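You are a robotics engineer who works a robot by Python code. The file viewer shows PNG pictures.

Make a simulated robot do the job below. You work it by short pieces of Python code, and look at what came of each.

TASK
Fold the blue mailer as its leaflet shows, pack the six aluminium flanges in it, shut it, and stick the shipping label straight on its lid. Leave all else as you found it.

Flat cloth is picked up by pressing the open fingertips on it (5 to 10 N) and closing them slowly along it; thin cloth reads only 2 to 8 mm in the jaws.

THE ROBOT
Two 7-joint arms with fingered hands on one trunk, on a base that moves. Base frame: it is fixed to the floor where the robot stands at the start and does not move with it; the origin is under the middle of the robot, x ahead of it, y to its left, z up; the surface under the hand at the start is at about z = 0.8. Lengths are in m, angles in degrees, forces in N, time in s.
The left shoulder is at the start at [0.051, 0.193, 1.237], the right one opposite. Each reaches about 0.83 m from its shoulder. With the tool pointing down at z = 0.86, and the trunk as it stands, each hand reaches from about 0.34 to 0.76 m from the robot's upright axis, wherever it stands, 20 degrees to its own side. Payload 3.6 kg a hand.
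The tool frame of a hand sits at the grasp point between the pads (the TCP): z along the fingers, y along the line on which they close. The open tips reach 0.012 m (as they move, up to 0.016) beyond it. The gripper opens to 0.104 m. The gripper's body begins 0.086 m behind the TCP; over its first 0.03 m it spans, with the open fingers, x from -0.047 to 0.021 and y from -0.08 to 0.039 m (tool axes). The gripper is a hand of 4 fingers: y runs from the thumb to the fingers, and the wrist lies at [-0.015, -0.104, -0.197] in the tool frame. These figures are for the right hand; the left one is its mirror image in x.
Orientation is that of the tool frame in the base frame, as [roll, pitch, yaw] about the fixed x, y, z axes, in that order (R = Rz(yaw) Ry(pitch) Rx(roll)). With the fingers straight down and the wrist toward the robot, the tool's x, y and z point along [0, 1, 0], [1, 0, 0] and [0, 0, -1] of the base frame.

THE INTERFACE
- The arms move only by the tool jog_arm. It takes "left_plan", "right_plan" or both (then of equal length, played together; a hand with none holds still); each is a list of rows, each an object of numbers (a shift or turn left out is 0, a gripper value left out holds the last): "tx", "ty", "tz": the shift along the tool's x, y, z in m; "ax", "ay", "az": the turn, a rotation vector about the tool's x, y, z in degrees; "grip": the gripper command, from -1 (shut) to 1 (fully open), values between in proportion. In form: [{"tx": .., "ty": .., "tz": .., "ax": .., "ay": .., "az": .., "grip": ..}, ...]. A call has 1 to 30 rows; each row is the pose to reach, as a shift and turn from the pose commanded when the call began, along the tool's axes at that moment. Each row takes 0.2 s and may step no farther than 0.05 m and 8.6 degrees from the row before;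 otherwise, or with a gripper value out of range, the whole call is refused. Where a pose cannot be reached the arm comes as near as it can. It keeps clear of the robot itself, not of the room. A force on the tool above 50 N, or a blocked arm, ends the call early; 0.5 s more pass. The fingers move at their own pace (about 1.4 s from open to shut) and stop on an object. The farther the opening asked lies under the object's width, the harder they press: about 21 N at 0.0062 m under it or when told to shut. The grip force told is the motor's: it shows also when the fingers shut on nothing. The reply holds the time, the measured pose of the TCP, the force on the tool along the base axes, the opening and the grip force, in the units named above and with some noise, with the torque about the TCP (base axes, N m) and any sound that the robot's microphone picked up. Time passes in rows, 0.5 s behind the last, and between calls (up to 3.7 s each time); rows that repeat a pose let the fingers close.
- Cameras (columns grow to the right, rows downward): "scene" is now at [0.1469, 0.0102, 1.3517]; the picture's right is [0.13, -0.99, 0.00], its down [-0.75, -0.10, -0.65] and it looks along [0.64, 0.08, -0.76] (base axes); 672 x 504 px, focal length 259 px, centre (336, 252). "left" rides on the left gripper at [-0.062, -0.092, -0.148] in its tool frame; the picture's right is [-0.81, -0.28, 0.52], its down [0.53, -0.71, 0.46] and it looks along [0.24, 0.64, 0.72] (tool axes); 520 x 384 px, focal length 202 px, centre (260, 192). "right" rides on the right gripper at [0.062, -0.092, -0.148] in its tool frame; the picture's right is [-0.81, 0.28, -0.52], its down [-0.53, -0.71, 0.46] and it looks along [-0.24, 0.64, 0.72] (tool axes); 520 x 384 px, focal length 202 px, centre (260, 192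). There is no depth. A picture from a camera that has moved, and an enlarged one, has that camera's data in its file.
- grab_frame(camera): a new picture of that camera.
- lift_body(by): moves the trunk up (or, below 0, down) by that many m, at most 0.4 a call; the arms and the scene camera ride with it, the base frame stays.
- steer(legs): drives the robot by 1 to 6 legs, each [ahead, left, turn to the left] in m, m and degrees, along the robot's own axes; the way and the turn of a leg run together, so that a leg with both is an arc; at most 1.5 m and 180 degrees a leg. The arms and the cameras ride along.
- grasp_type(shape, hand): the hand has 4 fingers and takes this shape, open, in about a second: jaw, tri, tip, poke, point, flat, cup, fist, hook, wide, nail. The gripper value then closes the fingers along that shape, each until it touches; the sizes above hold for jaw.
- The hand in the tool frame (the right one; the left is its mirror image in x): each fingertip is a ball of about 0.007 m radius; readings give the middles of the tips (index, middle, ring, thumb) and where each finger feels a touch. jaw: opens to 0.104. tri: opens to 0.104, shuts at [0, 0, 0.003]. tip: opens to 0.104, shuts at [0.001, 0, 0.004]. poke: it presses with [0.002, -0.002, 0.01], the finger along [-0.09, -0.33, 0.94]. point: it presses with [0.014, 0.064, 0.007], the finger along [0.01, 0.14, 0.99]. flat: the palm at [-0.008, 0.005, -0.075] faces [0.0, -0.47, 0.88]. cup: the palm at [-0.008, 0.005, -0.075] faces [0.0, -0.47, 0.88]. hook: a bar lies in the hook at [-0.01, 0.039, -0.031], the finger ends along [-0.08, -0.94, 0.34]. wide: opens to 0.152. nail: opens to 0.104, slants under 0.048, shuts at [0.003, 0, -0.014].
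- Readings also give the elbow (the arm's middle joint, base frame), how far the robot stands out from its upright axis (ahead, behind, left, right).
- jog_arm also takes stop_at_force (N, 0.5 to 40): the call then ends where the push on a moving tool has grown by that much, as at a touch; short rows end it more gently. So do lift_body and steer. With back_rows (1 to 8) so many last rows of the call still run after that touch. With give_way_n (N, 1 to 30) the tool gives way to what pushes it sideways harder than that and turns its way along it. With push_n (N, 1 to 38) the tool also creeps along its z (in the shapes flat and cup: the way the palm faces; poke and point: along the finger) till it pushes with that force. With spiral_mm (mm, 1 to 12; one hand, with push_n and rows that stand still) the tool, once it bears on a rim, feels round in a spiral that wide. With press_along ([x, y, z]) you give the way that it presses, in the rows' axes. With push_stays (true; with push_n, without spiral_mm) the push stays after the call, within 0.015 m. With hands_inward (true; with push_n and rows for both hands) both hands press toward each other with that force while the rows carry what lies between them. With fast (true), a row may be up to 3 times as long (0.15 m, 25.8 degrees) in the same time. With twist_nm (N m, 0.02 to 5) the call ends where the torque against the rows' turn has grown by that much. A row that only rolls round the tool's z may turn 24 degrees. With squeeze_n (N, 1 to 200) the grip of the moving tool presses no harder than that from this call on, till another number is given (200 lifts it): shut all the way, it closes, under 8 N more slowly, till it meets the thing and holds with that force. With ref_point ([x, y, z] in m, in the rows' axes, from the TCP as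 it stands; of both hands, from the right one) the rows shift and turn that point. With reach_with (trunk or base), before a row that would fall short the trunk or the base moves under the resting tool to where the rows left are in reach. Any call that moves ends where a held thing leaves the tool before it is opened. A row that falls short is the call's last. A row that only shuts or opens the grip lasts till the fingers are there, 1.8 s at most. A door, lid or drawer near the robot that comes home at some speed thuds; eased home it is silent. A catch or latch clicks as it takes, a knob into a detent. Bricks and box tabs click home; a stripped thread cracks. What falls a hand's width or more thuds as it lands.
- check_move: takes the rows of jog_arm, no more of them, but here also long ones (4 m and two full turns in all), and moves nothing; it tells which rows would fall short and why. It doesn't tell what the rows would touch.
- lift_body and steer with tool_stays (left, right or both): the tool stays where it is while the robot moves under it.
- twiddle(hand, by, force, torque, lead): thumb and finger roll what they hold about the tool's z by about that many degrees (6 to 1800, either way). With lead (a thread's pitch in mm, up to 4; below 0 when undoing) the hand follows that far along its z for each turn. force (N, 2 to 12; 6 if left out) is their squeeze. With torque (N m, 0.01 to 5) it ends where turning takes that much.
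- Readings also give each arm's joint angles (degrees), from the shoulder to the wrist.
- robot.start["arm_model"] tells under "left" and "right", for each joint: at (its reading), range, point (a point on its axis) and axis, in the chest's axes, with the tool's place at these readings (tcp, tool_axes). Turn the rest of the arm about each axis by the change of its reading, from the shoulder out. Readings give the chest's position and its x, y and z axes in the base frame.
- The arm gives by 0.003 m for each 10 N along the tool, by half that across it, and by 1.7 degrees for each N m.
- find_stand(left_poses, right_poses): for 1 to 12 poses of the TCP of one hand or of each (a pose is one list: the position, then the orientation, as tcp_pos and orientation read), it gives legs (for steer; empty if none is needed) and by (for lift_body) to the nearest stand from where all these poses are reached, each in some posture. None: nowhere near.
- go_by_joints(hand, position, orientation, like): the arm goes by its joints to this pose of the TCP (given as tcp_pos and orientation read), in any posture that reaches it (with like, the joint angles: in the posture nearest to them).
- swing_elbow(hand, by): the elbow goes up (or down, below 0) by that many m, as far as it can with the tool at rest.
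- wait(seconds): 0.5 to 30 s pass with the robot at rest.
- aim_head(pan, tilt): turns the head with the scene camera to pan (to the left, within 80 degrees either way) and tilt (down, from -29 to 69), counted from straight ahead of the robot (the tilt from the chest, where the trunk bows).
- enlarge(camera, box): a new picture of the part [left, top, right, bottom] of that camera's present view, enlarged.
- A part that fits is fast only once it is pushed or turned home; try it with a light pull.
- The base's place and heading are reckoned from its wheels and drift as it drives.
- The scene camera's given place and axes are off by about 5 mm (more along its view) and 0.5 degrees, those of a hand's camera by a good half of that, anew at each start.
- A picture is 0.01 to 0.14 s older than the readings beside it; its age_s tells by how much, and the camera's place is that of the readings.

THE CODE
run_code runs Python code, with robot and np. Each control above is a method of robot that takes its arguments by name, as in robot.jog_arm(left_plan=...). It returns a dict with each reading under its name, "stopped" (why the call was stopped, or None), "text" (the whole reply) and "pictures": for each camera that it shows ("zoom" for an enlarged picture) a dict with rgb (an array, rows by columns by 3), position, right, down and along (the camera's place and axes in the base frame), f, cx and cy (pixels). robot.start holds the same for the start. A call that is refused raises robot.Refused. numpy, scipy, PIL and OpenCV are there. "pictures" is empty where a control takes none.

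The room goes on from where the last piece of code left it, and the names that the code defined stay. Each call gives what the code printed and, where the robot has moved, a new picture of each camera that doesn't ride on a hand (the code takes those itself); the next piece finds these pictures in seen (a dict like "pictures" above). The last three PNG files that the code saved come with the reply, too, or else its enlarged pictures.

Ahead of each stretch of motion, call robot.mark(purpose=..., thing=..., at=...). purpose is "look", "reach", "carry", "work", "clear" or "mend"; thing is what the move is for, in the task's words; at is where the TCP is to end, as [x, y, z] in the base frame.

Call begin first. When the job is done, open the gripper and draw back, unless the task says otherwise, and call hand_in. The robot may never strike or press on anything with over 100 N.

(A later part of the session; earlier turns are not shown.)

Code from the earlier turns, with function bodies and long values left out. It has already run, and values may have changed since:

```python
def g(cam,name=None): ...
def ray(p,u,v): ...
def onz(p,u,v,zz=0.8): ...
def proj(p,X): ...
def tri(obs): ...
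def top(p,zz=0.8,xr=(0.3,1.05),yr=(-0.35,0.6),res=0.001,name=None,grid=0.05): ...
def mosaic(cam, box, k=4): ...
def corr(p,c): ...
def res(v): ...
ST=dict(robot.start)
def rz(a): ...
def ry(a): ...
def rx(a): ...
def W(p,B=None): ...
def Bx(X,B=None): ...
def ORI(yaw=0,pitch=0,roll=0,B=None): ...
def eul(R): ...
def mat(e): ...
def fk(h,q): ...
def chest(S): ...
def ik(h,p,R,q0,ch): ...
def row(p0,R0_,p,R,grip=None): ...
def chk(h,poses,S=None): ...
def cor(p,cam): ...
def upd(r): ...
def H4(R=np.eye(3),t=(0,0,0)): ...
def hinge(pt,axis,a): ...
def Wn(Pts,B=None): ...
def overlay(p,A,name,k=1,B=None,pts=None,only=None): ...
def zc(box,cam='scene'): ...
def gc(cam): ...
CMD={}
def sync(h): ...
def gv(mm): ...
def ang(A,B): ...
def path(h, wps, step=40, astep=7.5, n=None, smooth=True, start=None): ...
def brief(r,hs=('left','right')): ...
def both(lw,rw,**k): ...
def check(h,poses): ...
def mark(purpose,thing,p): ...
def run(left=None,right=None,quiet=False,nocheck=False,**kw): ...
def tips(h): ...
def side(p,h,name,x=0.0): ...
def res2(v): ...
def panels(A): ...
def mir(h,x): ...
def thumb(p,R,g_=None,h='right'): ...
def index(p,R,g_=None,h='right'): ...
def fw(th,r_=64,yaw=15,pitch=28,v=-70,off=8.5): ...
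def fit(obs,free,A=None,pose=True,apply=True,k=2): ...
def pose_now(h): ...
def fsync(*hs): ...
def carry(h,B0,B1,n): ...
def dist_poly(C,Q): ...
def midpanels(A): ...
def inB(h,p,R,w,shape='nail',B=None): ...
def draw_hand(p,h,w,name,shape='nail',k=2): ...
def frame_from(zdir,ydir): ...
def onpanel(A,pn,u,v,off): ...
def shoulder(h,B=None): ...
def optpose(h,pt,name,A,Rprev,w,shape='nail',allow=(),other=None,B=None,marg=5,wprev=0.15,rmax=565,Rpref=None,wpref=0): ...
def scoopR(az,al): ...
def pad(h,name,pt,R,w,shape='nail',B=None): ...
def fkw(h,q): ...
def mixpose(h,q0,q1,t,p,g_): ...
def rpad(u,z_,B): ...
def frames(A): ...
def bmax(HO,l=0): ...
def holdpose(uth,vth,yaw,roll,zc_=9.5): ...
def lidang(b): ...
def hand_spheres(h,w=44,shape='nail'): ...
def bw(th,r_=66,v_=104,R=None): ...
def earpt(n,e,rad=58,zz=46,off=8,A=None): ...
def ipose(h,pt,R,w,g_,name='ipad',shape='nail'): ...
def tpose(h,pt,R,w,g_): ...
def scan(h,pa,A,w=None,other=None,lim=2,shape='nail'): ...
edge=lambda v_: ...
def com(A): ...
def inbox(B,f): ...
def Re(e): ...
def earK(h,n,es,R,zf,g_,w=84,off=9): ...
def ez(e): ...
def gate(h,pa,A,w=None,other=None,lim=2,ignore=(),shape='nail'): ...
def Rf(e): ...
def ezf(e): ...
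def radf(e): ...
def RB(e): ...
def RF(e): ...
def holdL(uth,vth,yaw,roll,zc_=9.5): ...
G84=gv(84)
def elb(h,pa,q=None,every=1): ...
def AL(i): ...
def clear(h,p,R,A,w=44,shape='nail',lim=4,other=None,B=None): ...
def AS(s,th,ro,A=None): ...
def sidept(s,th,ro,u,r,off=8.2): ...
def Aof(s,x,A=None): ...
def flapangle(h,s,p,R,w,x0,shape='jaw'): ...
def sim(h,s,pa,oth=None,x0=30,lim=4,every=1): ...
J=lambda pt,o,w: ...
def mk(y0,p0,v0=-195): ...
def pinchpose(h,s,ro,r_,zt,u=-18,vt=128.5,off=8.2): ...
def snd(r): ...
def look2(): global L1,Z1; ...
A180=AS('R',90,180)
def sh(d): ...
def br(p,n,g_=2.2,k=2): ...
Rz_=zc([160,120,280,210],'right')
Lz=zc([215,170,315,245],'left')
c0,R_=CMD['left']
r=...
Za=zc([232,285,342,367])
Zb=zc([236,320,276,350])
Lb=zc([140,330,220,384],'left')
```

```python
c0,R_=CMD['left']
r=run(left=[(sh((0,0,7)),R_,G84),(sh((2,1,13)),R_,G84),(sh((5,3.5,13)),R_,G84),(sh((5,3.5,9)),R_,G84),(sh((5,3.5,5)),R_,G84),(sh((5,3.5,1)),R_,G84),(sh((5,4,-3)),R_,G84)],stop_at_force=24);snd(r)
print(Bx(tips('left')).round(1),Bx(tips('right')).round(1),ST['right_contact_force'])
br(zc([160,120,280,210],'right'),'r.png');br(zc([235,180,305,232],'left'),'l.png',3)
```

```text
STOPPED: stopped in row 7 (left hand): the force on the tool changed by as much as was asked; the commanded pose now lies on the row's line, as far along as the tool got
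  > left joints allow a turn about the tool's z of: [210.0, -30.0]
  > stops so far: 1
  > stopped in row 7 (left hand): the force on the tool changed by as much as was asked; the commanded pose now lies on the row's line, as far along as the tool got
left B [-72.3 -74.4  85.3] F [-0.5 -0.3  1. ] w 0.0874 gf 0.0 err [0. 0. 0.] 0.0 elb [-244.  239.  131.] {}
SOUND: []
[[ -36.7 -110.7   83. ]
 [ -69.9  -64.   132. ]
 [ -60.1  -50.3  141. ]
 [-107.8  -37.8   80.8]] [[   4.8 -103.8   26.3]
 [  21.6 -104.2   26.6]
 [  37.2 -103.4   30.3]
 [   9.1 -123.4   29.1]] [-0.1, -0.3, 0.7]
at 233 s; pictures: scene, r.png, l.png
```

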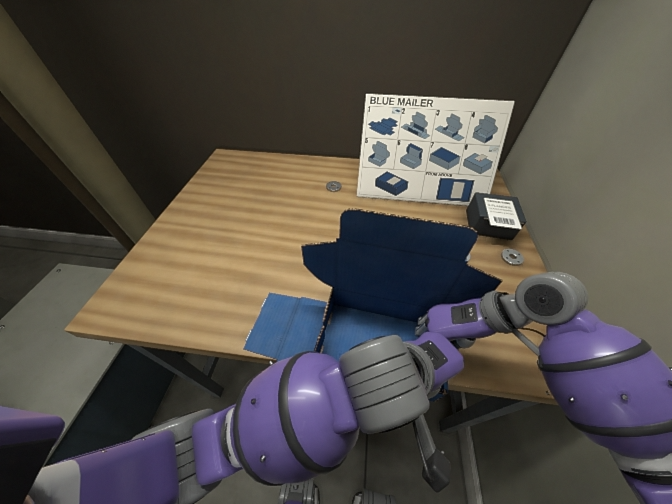

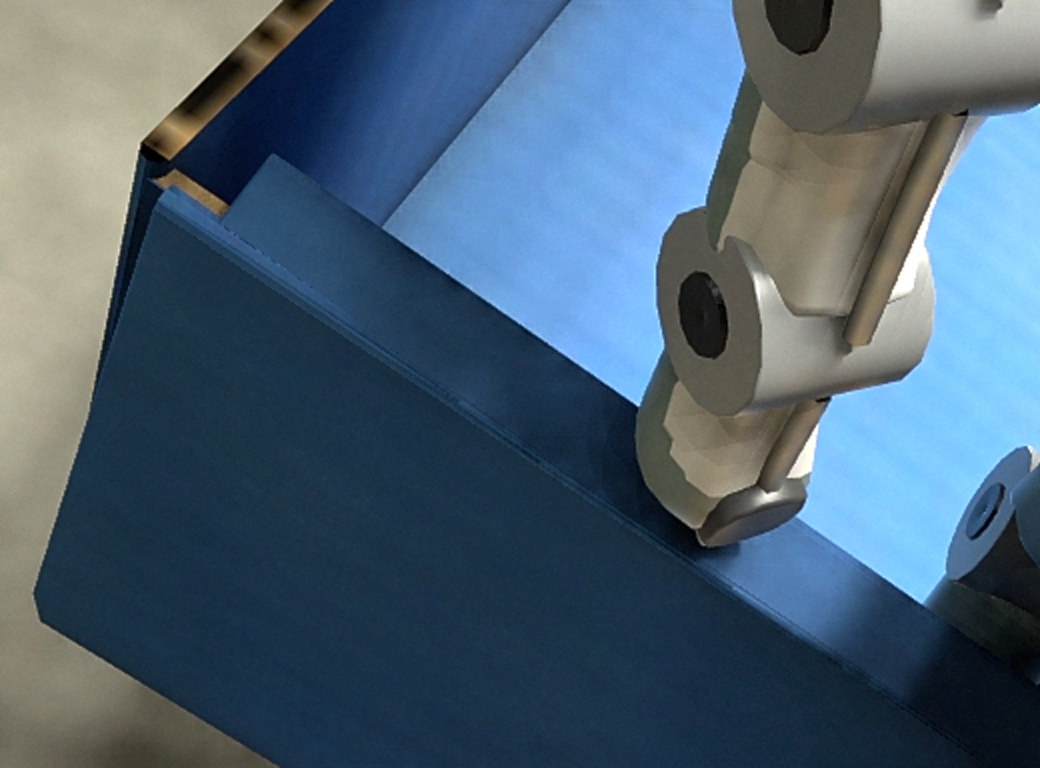

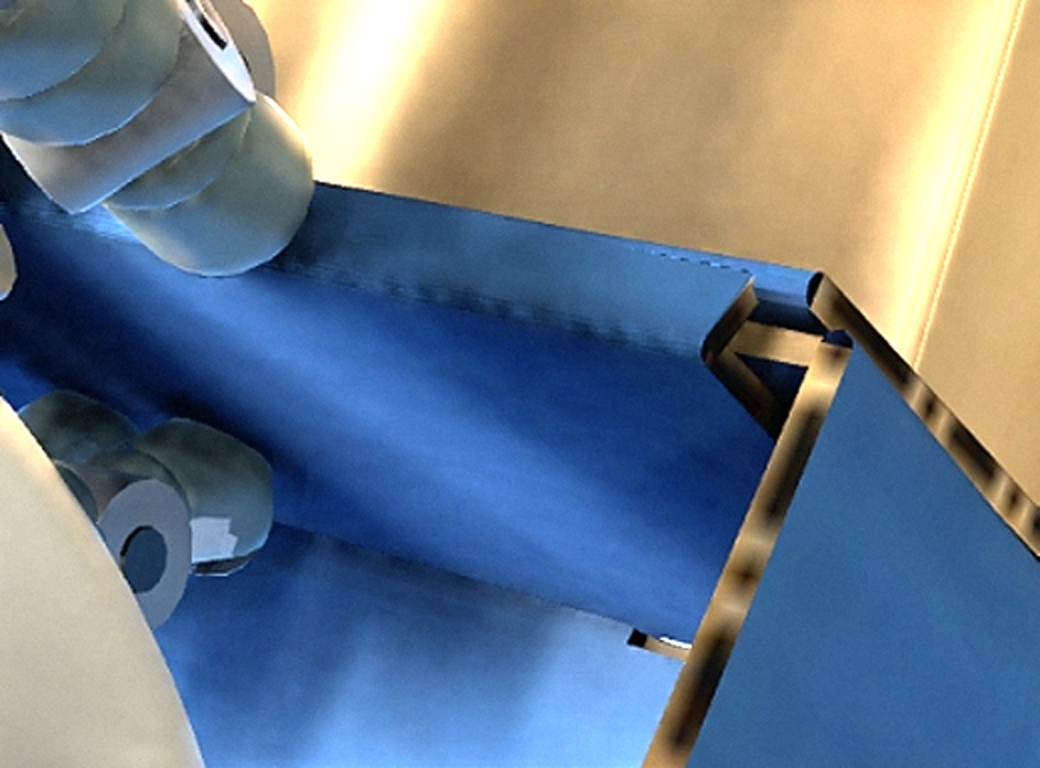

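```python
cR=CMD['right']
r=run(right=[(cR[0],cR[1],gv(16)),(cR[0],cR[1],gv(19))],squeeze_n=200);snd(r)
print(Bx(tips('right')).round(1))
br(zc([235,180,305,232],'left'),'l0.png',3)
fsync('left');c0,R_=CMD['left']
r=run(left=[(sh((0,1,-1)),R_,G84)]*5,push_n=16,push_stays=True);snd(r)
print(Bx(tips('left')).round(1),Bx(tips('right')).round(1),ST['right_contact_force'])
br(zc([235,180,305,232],'left'),'l.png',3);br(zc([160,120,280,210],'right'),'r.png')
```

```text
> right joints allow a turn about the tool's z of: [80.0, -180.0]
  > stops so far: 1
right B [  10.8 -116.4   30.3] F [-1.   0.6 -0.1] w 0.0173 gf 0.0 err [-1.2 -1.9 -2.7] 0.3 elb [-230. -330.  175.] {'mean force': [-0.32, 0.27, -0.29], 'touch': [[0.0058, 0.0092, 0.004], None, None, None]}
SOUND: []
[[   4.7 -102.3   26. ]
 [  21.5 -101.9   25.4]
 [  37.8 -101.9   29.1]
 [   9.5 -126.    29.9]]
  > left joints allow a turn about the tool's z of: [200.0, -30.0]
  > stops so far: 1
left B [-74.2 -75.2  81.7] F [-3.7  2.6 14.5] w 0.0873 gf 0.0 err [-0.7  0.5  4.4] 0.0 elb [-246.  247.  129.] {'mean force': [-3.54, 1.43, 14.15], 'touch': [[0.0035, 0.0546, 0.0086], None, None, None]}
SOUND: []
[[ -38.2 -111.4   80.9]
 [ -72.7  -63.7  128.2]
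 [ -63.   -49.9  137.1]
 [-109.5  -38.7   75.7]] [[   5.4 -103.    25.9]
 [  21.5 -101.3   25.9]
 [  37.5 -102.2   28.4]
 [   9.3 -127.1   29.5]] [0.3, -0.1, 0.1]
at 236 s; pictures: scene, l0.png, l.png, r.png
```

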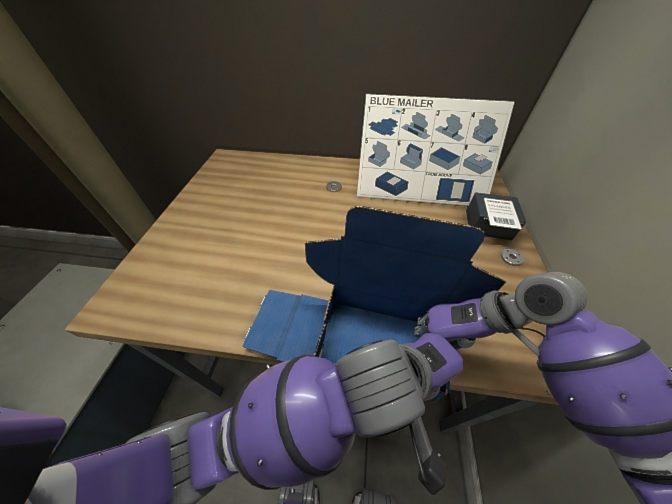

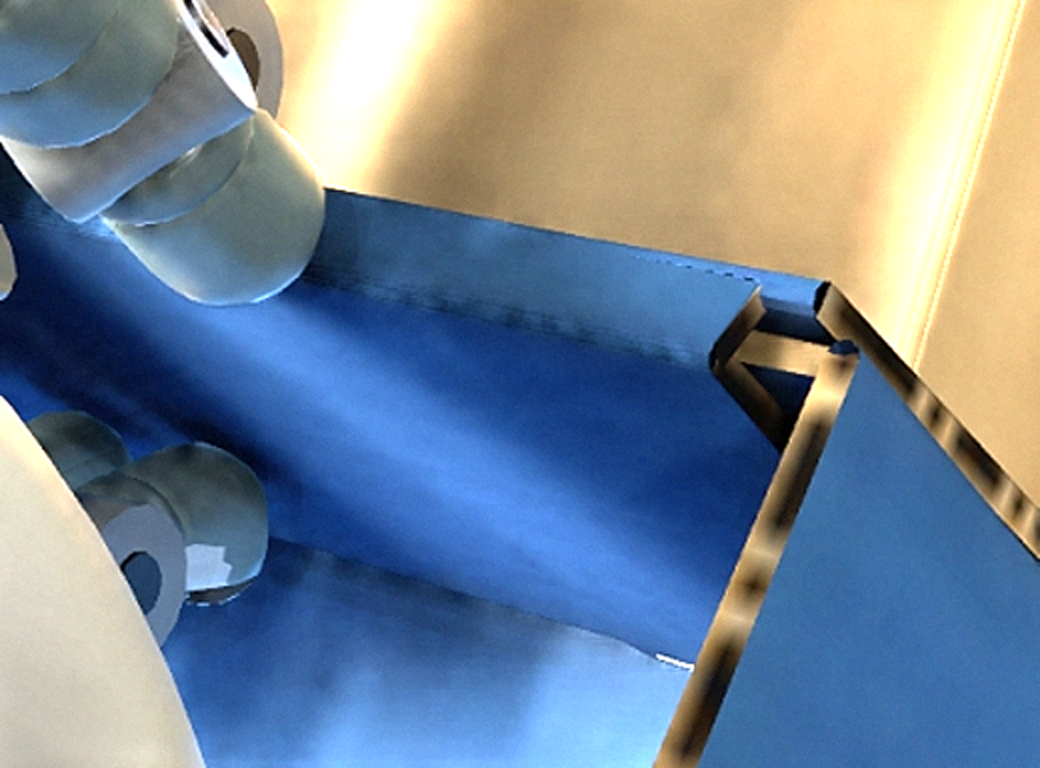

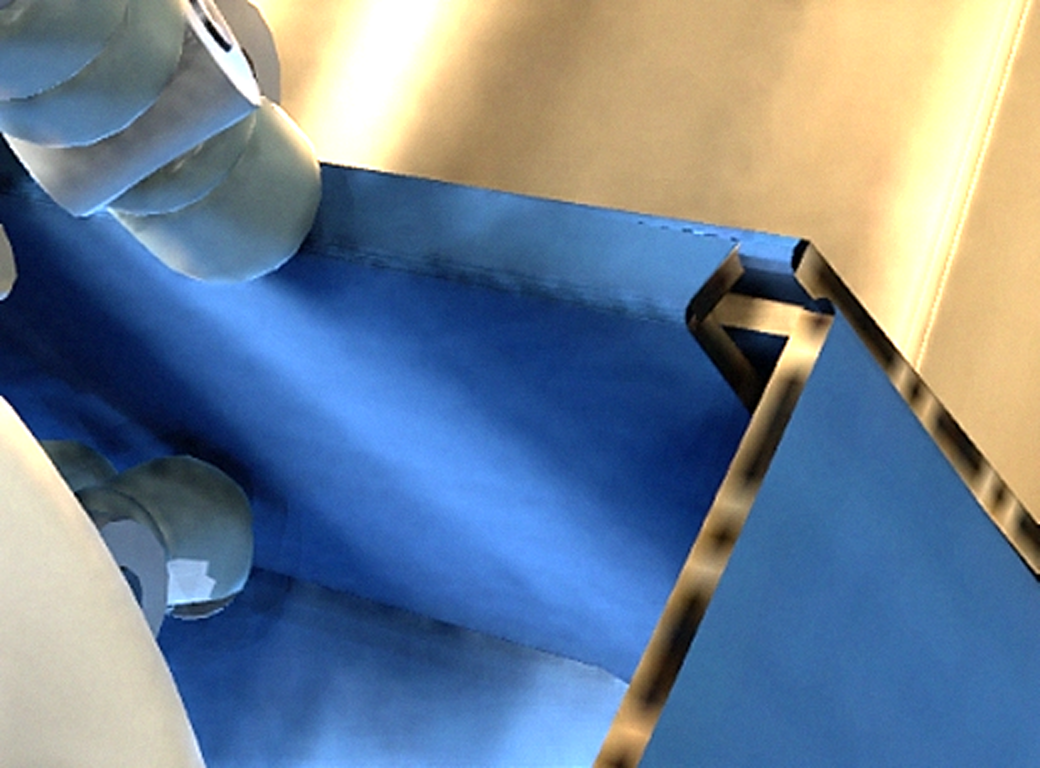

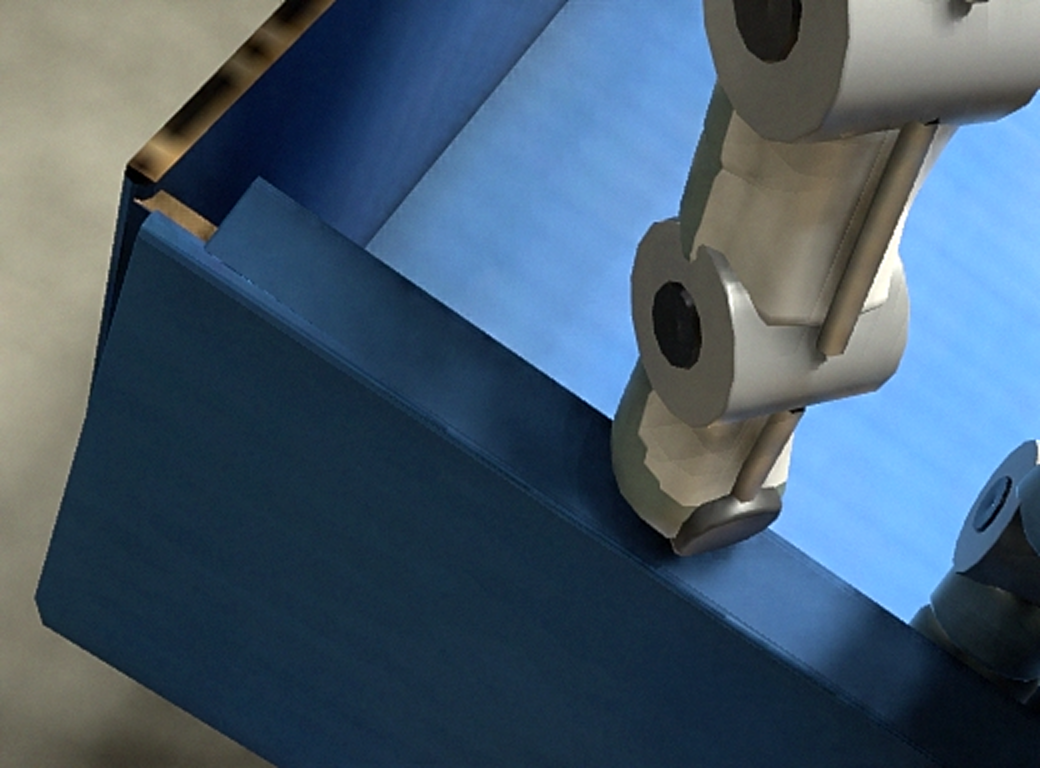

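```python
r=run(right=[(cR[0],cR[1],gv(0))]*6,squeeze_n=7.9);snd(r)
print(Bx(tips('left')).round(1),Bx(tips('right')).round(1),ST['left_contact_force'])
br(zc([235,180,305,232],'left'),'l.png',3)
```

```text
> right joints allow a turn about the tool's z of: [90.0, -190.0]
  > stops so far: 1
right B [  10.9 -116.8   29.7] F [0.7 0.  0.5] w 0.0114 gf 7.5 err [-1.1 -2.3 -3.3] 0.3 elb [-226. -331.  176.] {'mean force': [-0.1, 0.87, 0.05], 'touch': [[0.0059, 0.0081, 0.0042], [-0.0112, 0.0075, 0.0035], [-0.0271, 0.0058, 0.0016], [0.0005, -0.0039, 0.0021]]}
SOUND: []
[[ -37.4 -110.8   81.4]
 [ -71.1  -63.3  128. ]
 [ -61.5  -49.5  136.9]
 [-107.8  -38.5   75.4]] [[   5.  -104.2   26.7]
 [  22.8 -105.3   24.4]
 [  39.1 -106.5   28.6]
 [  10.9 -126.3   28.6]] [-1.8, 0.6, 16.4]
at 237 s; pictures: scene, l.png
```

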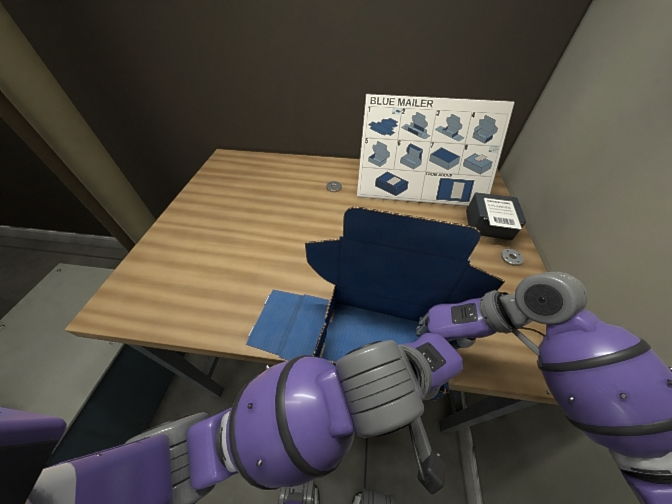

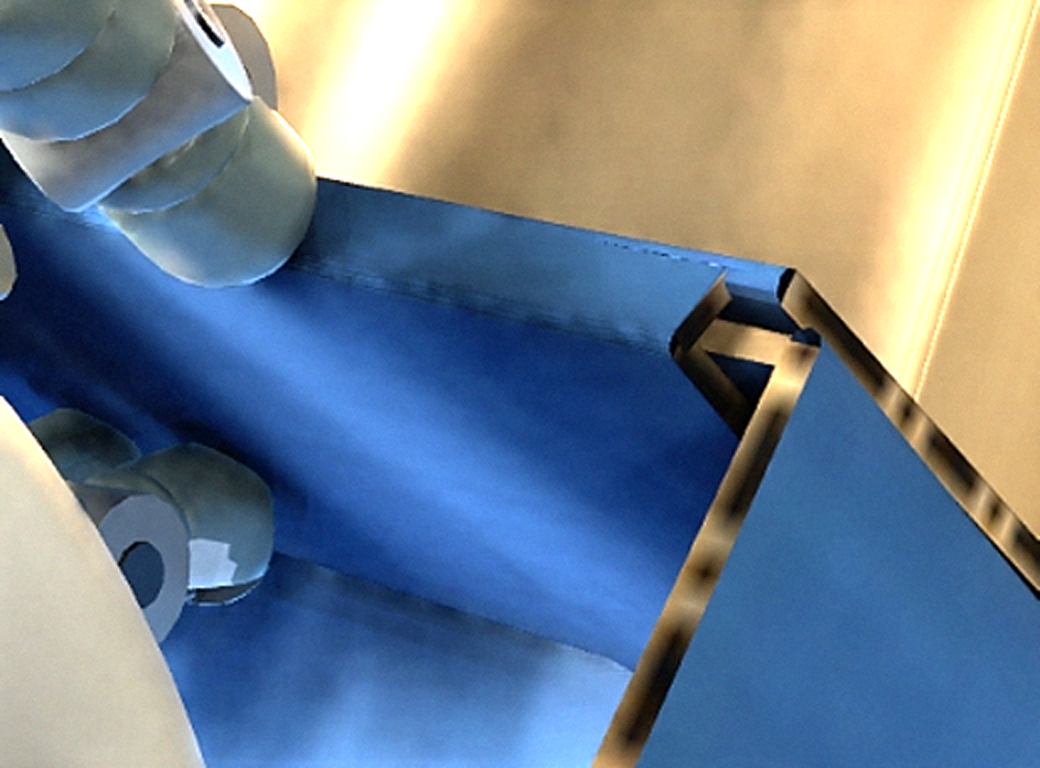

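```python
r=run(right=[(cR[0],cR[1],gv(0))]*3,squeeze_n=14);snd(r)
print(Bx(tips('left')).round(1),Bx(tips('right')).round(1),ST['left_contact_force'])
br(zc([235,180,305,232],'left'),'l.png',3);br(zc([160,120,280,210],'right'),'r.png')
```

```text
> right joints allow a turn about the tool's z of: [90.0, -190.0]
  > stops so far: 1
right B [  10.1 -117.    31.5] F [ 0.3 -0.3 -0.2] w 0.0109 gf 13.7 err [-1.9 -2.5 -1.5] 0.2 elb [-226. -331.  176.] {'mean force': [0.59, -0.57, -0.14], 'touch': [[0.006, 0.0074, 0.0034], [-0.0111, 0.0068, 0.0033], [-0.0267, 0.0048, -0.0001], [0.0003, -0.003, 0.0008]]}
SOUND: []
[[ -35.2 -111.1   82.8]
 [ -69.3  -63.4  128.1]
 [ -59.7  -49.6  137.1]
 [-105.9  -38.6   75.5]] [[   3.9 -105.1   27.9]
 [  21.7 -106.2   28. ]
 [  36.8 -106.5   30.8]
 [   9.6 -125.8   29.9]] [0.1, -0.9, 15.8]
at 239 s; pictures: scene, l.png, r.png
```

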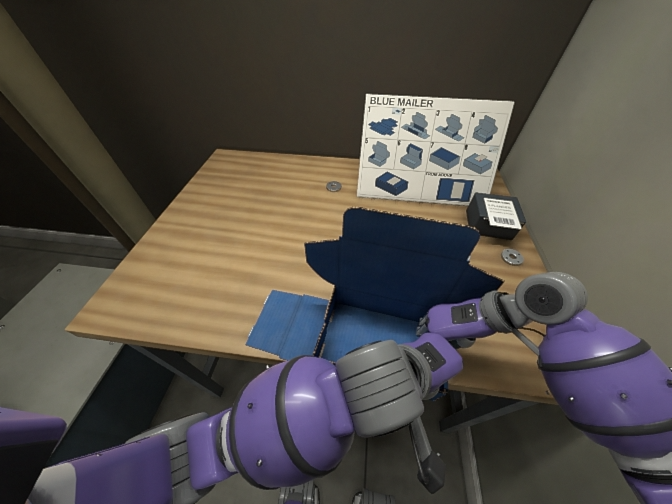

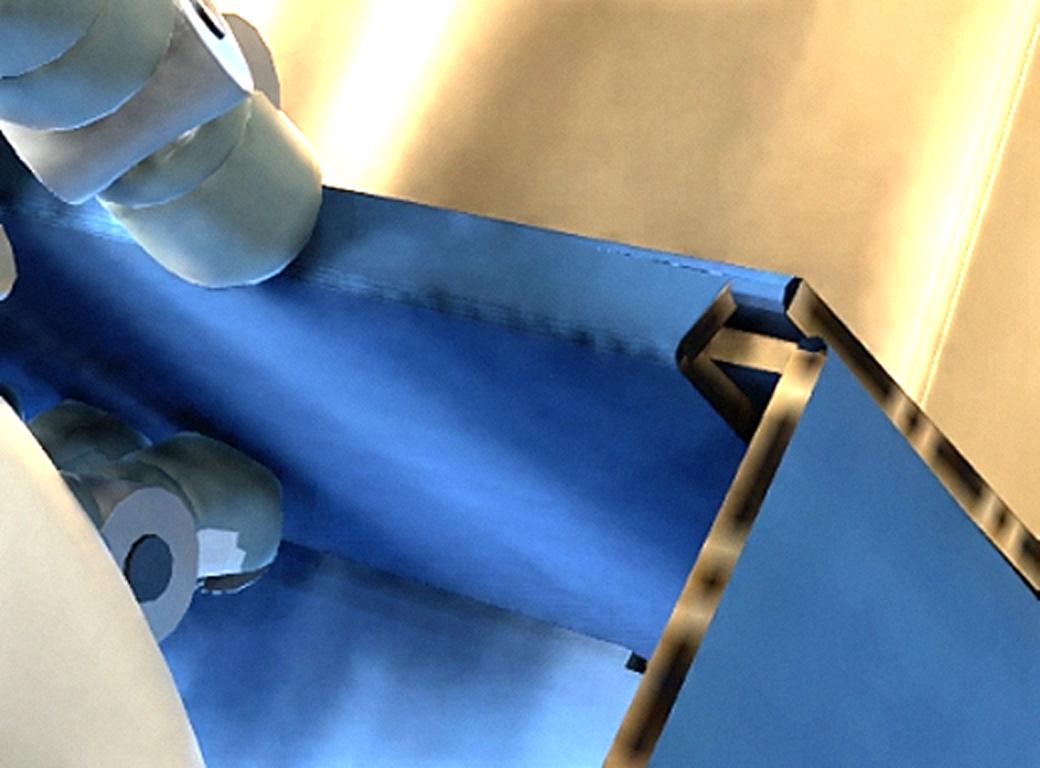

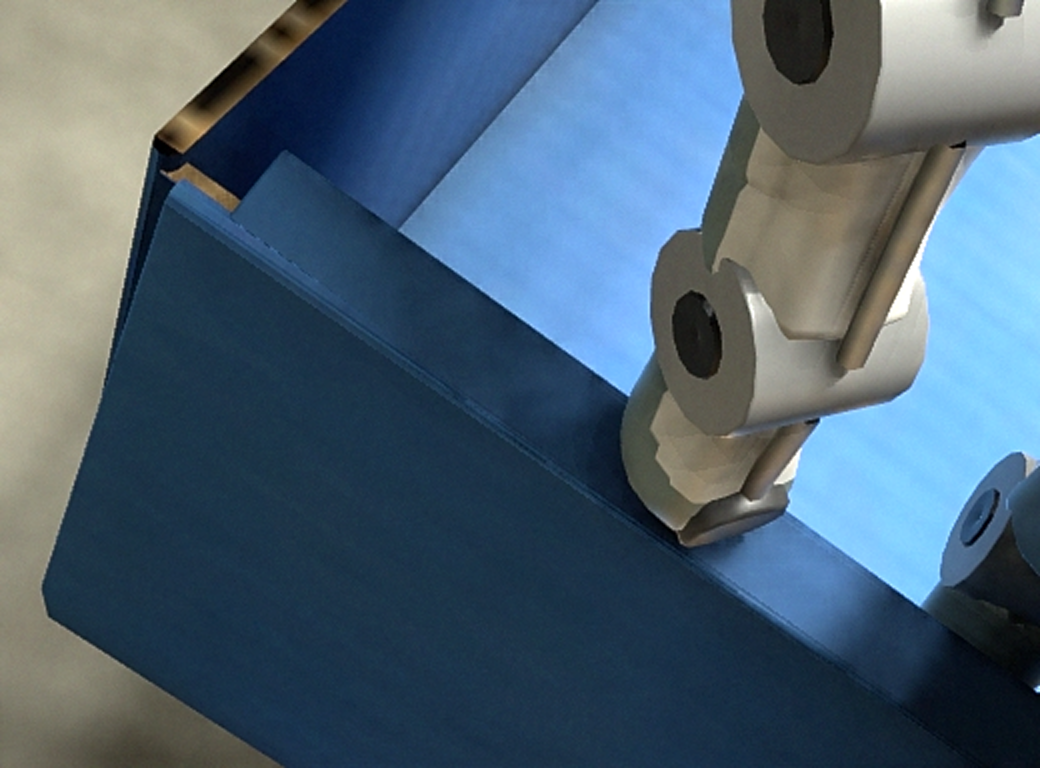

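```python
def P2(p,px,z): return Bx(onz(p,px[0]/2,px[1]/2,0.803+z/1000)).round(1)
for nm,px in(('outer back corner',(842,151)),('outer front corner',(552,946)),('strip/outer back',(836,167)),('strip/outer front',(557,917)),('strip/inner back',(803,163)),('strip/inner front',(527,908)),('inner back',(455,101)),('inner front',(137,793)),('tab back a',(408,171)),('tab back b',(353,289)),('tab front a',(228,555)),('tab front b',(164,693)),('stripe',(229,565)),('stripe',(172,688)),('slot',(1191,487)),('slot',(1169,484)),('slot2',(1121,750)),('slot2',(1100,747)),('outer at ear',(1163,215))):
    print(nm,P2(Za,px,0))
z=zc([230,190,520,408]);overlay(z,A180,'z.png',k=2)
p=gc('left');br(p,'l.png',2)
p=gc('right');br(p,'r.png',2)
```

```text
outer back corner [ 83.  193.5   0. ]
outer front corner [-72.8 196.9   0. ]
strip/outer back [ 79.3 193.6   0. ]
strip/outer front [-68.2 197.7   0. ]
strip/inner back [ 78.8 200.3   0. ]
strip/inner front [-67.8 203.2   0. ]
inner back [ 78.  272.8   0. ]
inner front [-63.4 275.8   0. ]
tab back a [ 61. 276.   0.]
tab back b [ 34.6 276.6   0. ]
tab front a [-20.1 278.1   0. ]
tab front b [-46.2 278.7   0. ]
stripe [-21.9 277.2   0. ]
stripe [-45.  277.7   0. ]
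slot [ 28.5 110.2   0. ]
slot [ 28.2 114.3   0. ]
slot2 [-21.3 111.5   0. ]
slot2 [-21.5 115.2   0. ]
outer at ear [ 82.2 128.    0. ]
at 239 s; pictures: z.png, l.png, r.png
```

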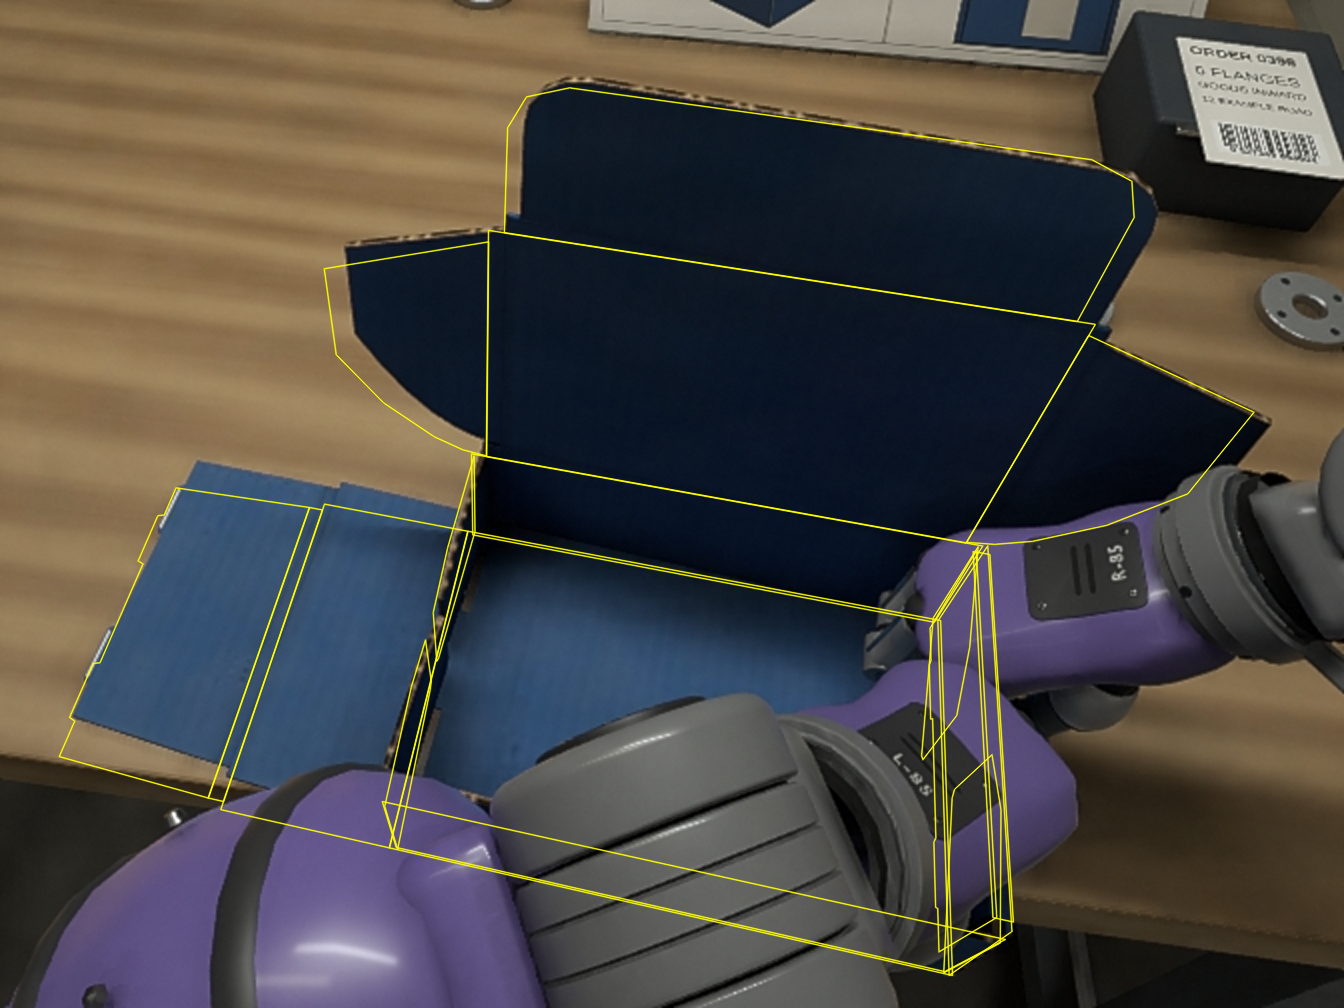

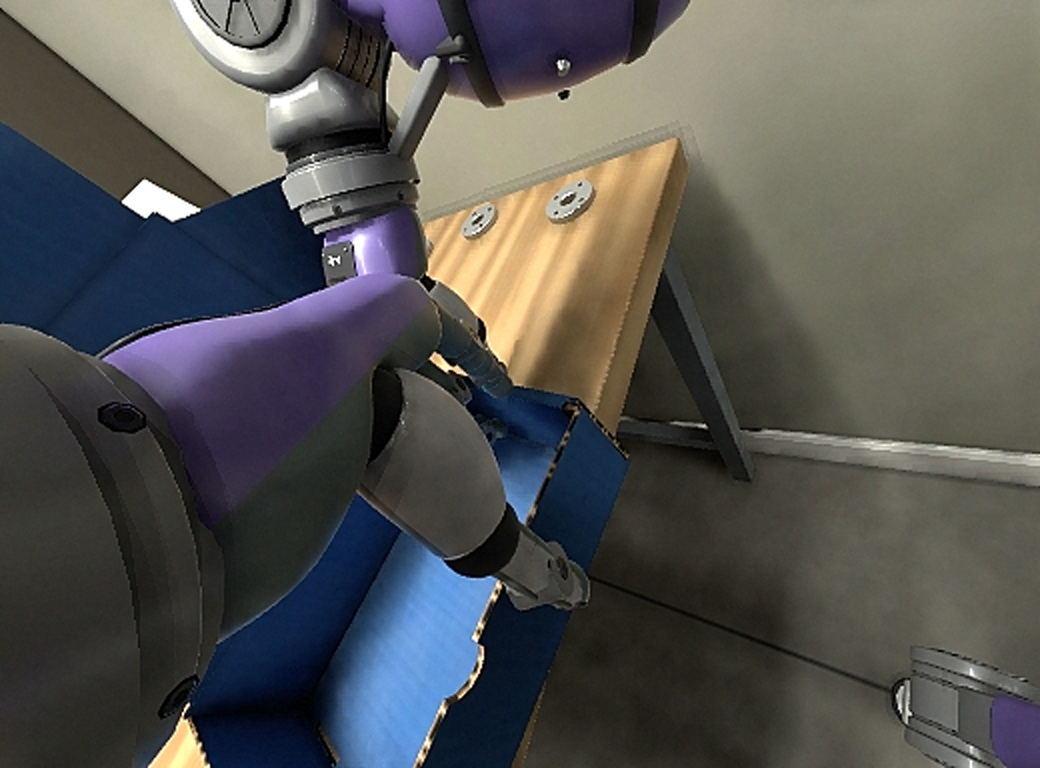

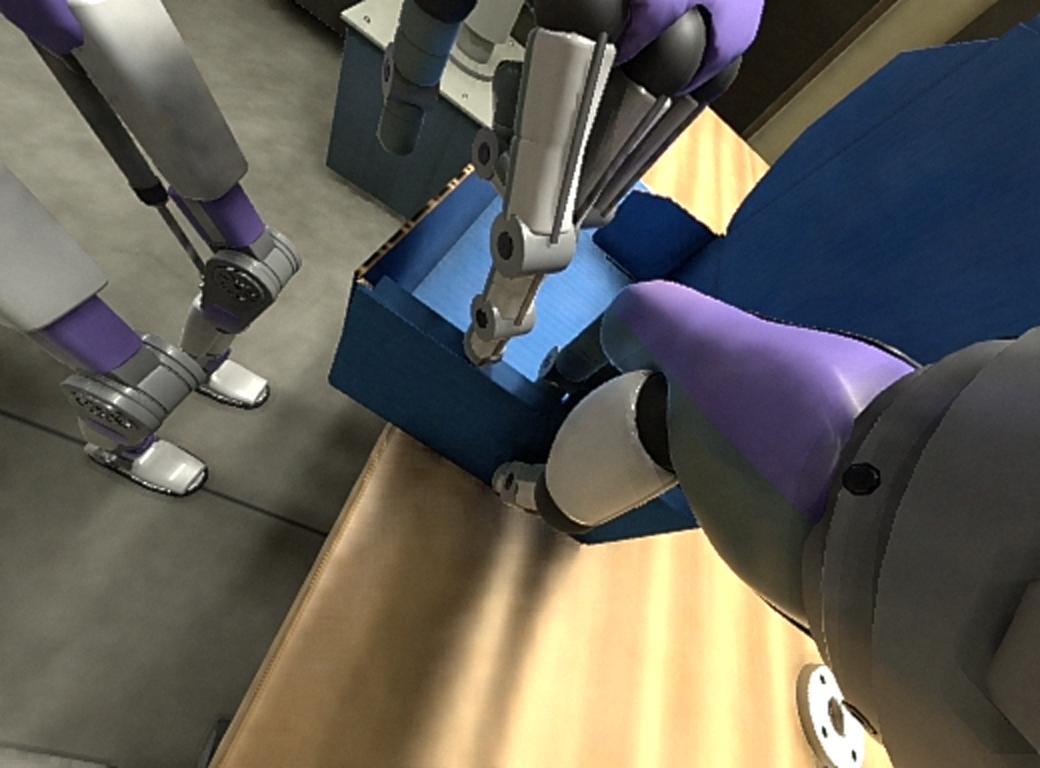

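```python
r=run(right=[(cR[0],cR[1],gv(0))]*1,squeeze_n=6,quiet=True)
a,b_=pose_now('left');CMD['left']=[a-[0,0,.0045],b_];c0,R_=CMD['left']
r=run(left=[(sh((0,.5,0)),R_,G84),(sh((0,1,0)),R_,G84),(sh((0,1.5,0)),R_,G84),(sh((0,1.5,0)),R_,G84)],push_n=35,push_stays=True);snd(r)
print(Bx(tips('left')).round(1),Bx(tips('right')).round(1),ST['right_contact_force'])
br(zc([235,180,305,232],'left'),'l.png',3);br(zc([160,120,280,210],'right'),'r.png')
```

```text
> left joints allow a turn about the tool's z of: [160.0, -30.0]
  > stops so far: 1
left B [-72.1 -77.   79.4] F [-5.4  1.8 31.1] w 0.0847 gf 0.0 err [-1.1  0.7  9.4] 0.0 elb [-253.  256.  127.] {'touch': [[0.0039, 0.0526, 0.0092], None, None, None]}
SOUND: []
[[ -37.  -113.    80.8]
 [ -71.7  -64.2  125.5]
 [ -62.2  -50.2  134.3]
 [-107.2  -40.6   71.5]] [[   5.4 -103.5   25.8]
 [  22.1 -104.5   26.5]
 [  38.  -104.4   30.1]
 [  10.3 -124.1   29.3]] [2.6, -0.7, 1.0]
at 241 s; pictures: scene, l.png, r.png
```

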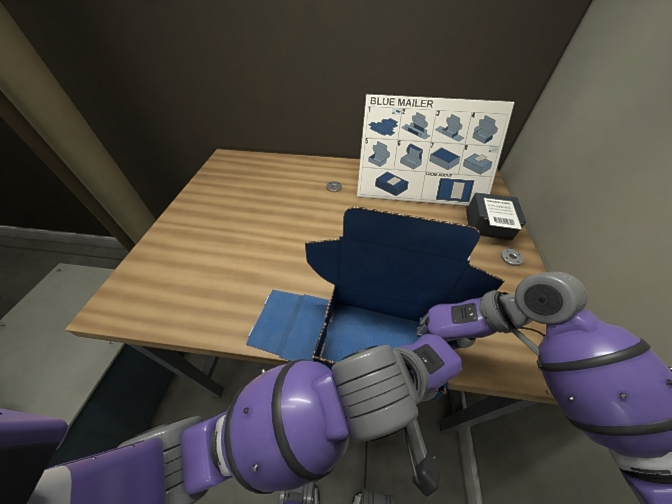

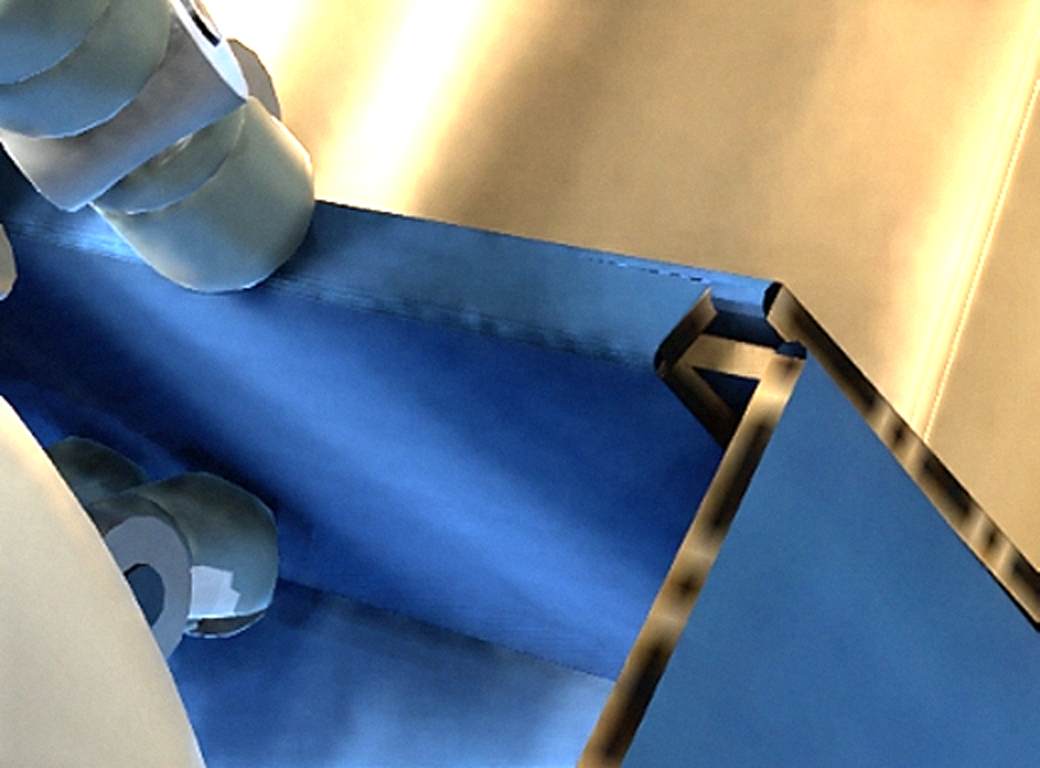

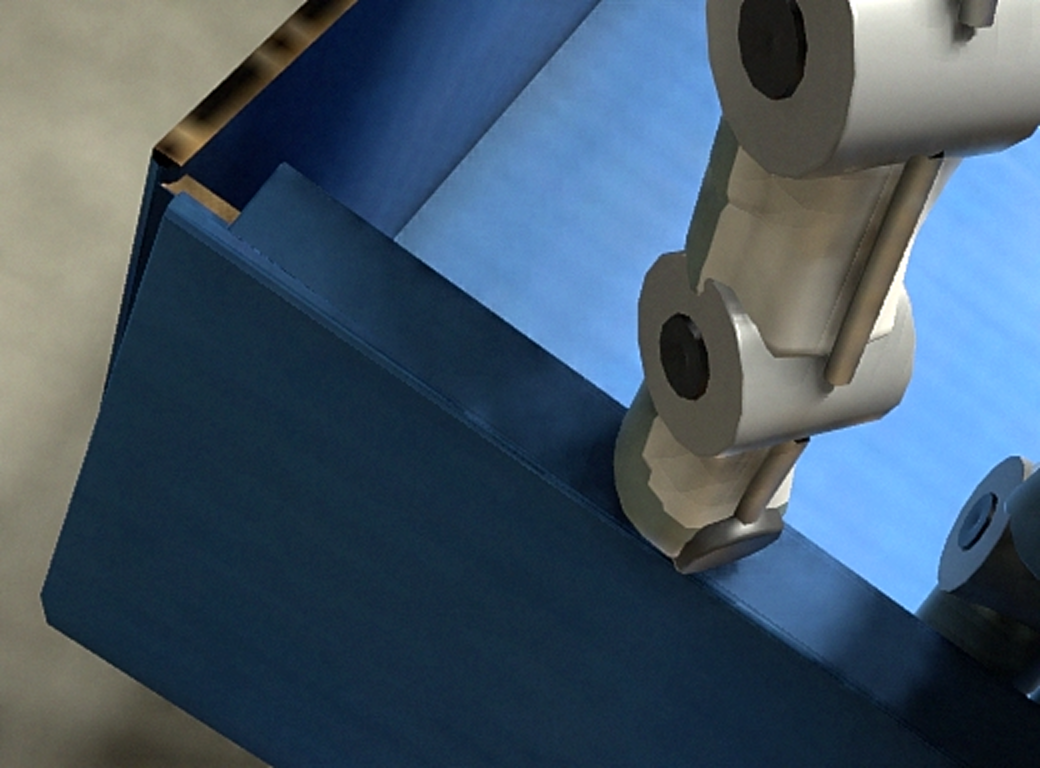

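```python
a,b_=pose_now('left');CMD['left']=[a-[0,0,.0094],b_];c0,R_=CMD['left']
RL=ORI(-45,0,0)
r=run(left=[(sh((0,1,6)),R_,G84),(sh((0,2.5,11)),R_,G84),(sh((0,3,12)),R_,G84)],right=[(cR[0],cR[1],gv(0))]*2+[(cR[0],cR[1],gv(20))],squeeze_n=200);snd(r)
print(Bx(tips('left')).round(1),Bx(tips('right')).round(1))
br(zc([235,180,305,232],'left'),'l0.png',3);br(zc([160,120,280,210],'right'),'r.png')
```

```text
> left joints allow a turn about the tool's z of: [210.0, -30.0]
  > right joints allow a turn about the tool's z of: [90.0, -190.0]
  > stops so far: 1
left B [-69.8 -74.8  81.8] F [-0.3 -4.3 13.7] w 0.0861 gf 0.1 err [ 0.7  0.8 -0.7] 2.1 elb [-248.  252.  128.] {'touch': [[0.0017, 0.0523, 0.0095], None, None, None]}
right B [  11.6 -115.4   30.8] F [ 0.3 -0.1  0.4] w 0.0137 gf 0.0 err [-0.4 -0.9 -2.2] 0.2 elb [-226. -331.  177.] {}
SOUND: []
[[ -36.  -113.3   81.5]
 [ -68.3  -63.2  128.2]
 [ -58.6  -49.4  137.1]
 [-105.   -38.1   75.6]] [[   6.7 -101.8   26.8]
 [  22.8 -102.8   26.7]
 [  38.2 -103.    29.6]
 [  10.4 -126.8   29.4]]
at 242 s; pictures: scene, l0.png, r.png
```

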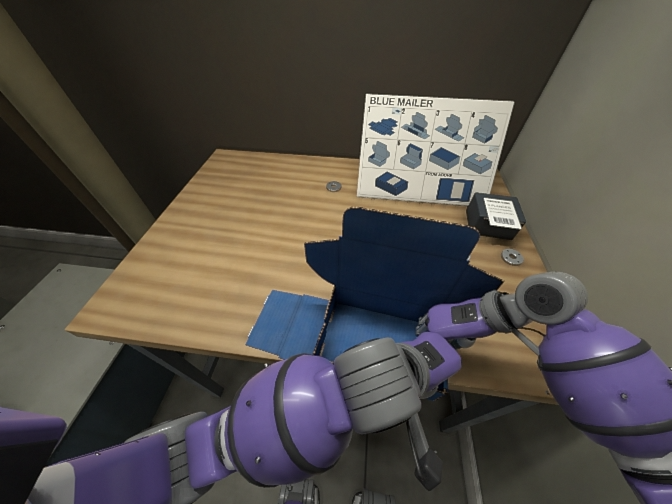

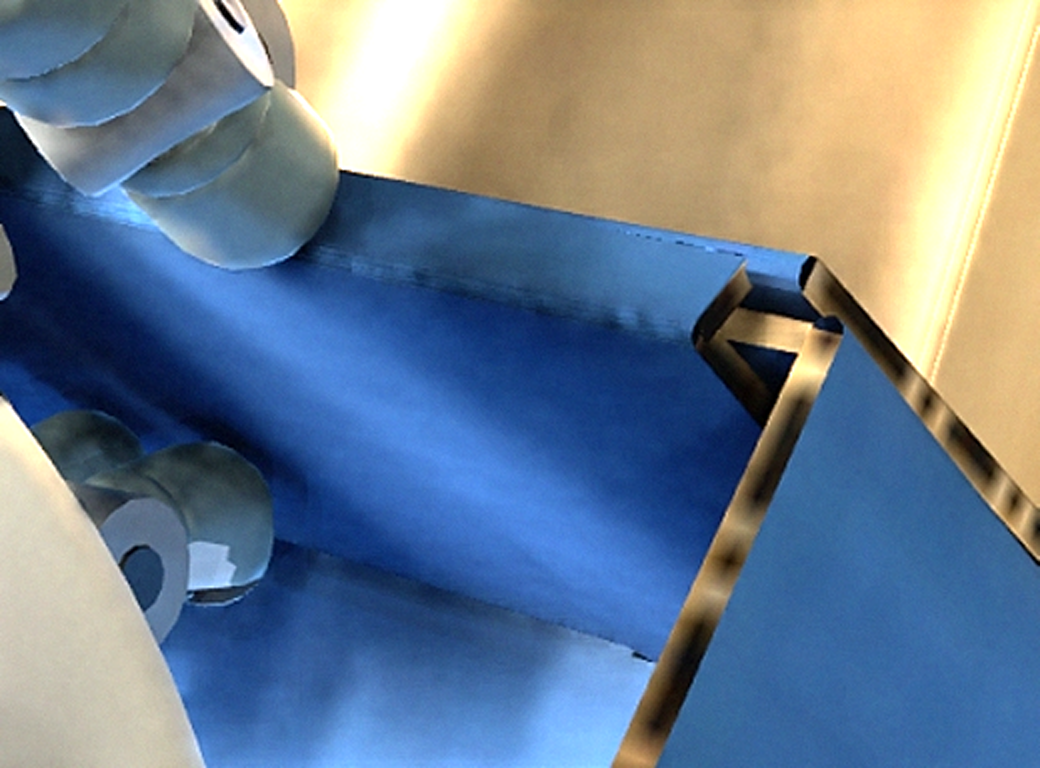

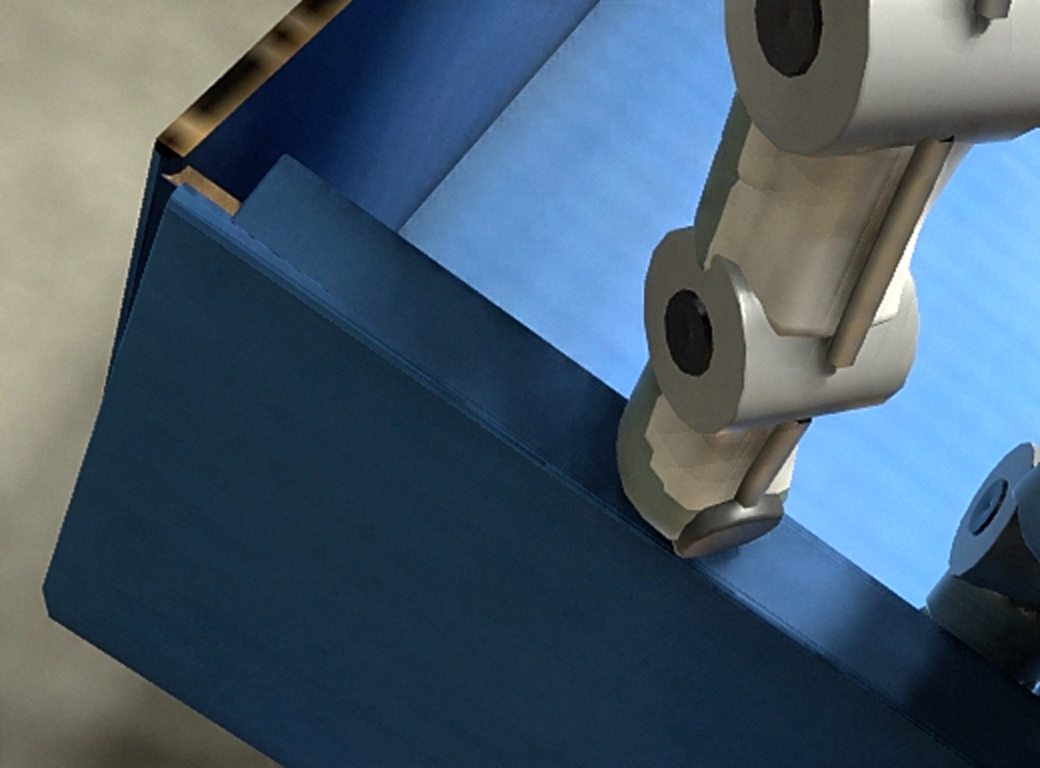

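```python
br(zc([265,215,285,230],'left'),'l0.png',3)
br(zc([268,190,298,212],'left'),'l.png',3)
r=upd(robot.wait(seconds=0.5));snd(r);print(ST['right_touch'] if 'right_touch' in r else 'no touch',r.get('left_mean force'),r.get('right_mean force'))
br(zc([405,375,465,420]),'z.png',2)
```

```text
SOUND: []
no touch [0.19, -4.52, 14.01] [-0.41, 0.41, 0.21]
at 242 s; pictures: scene, l0.png, l.png, z.png
```

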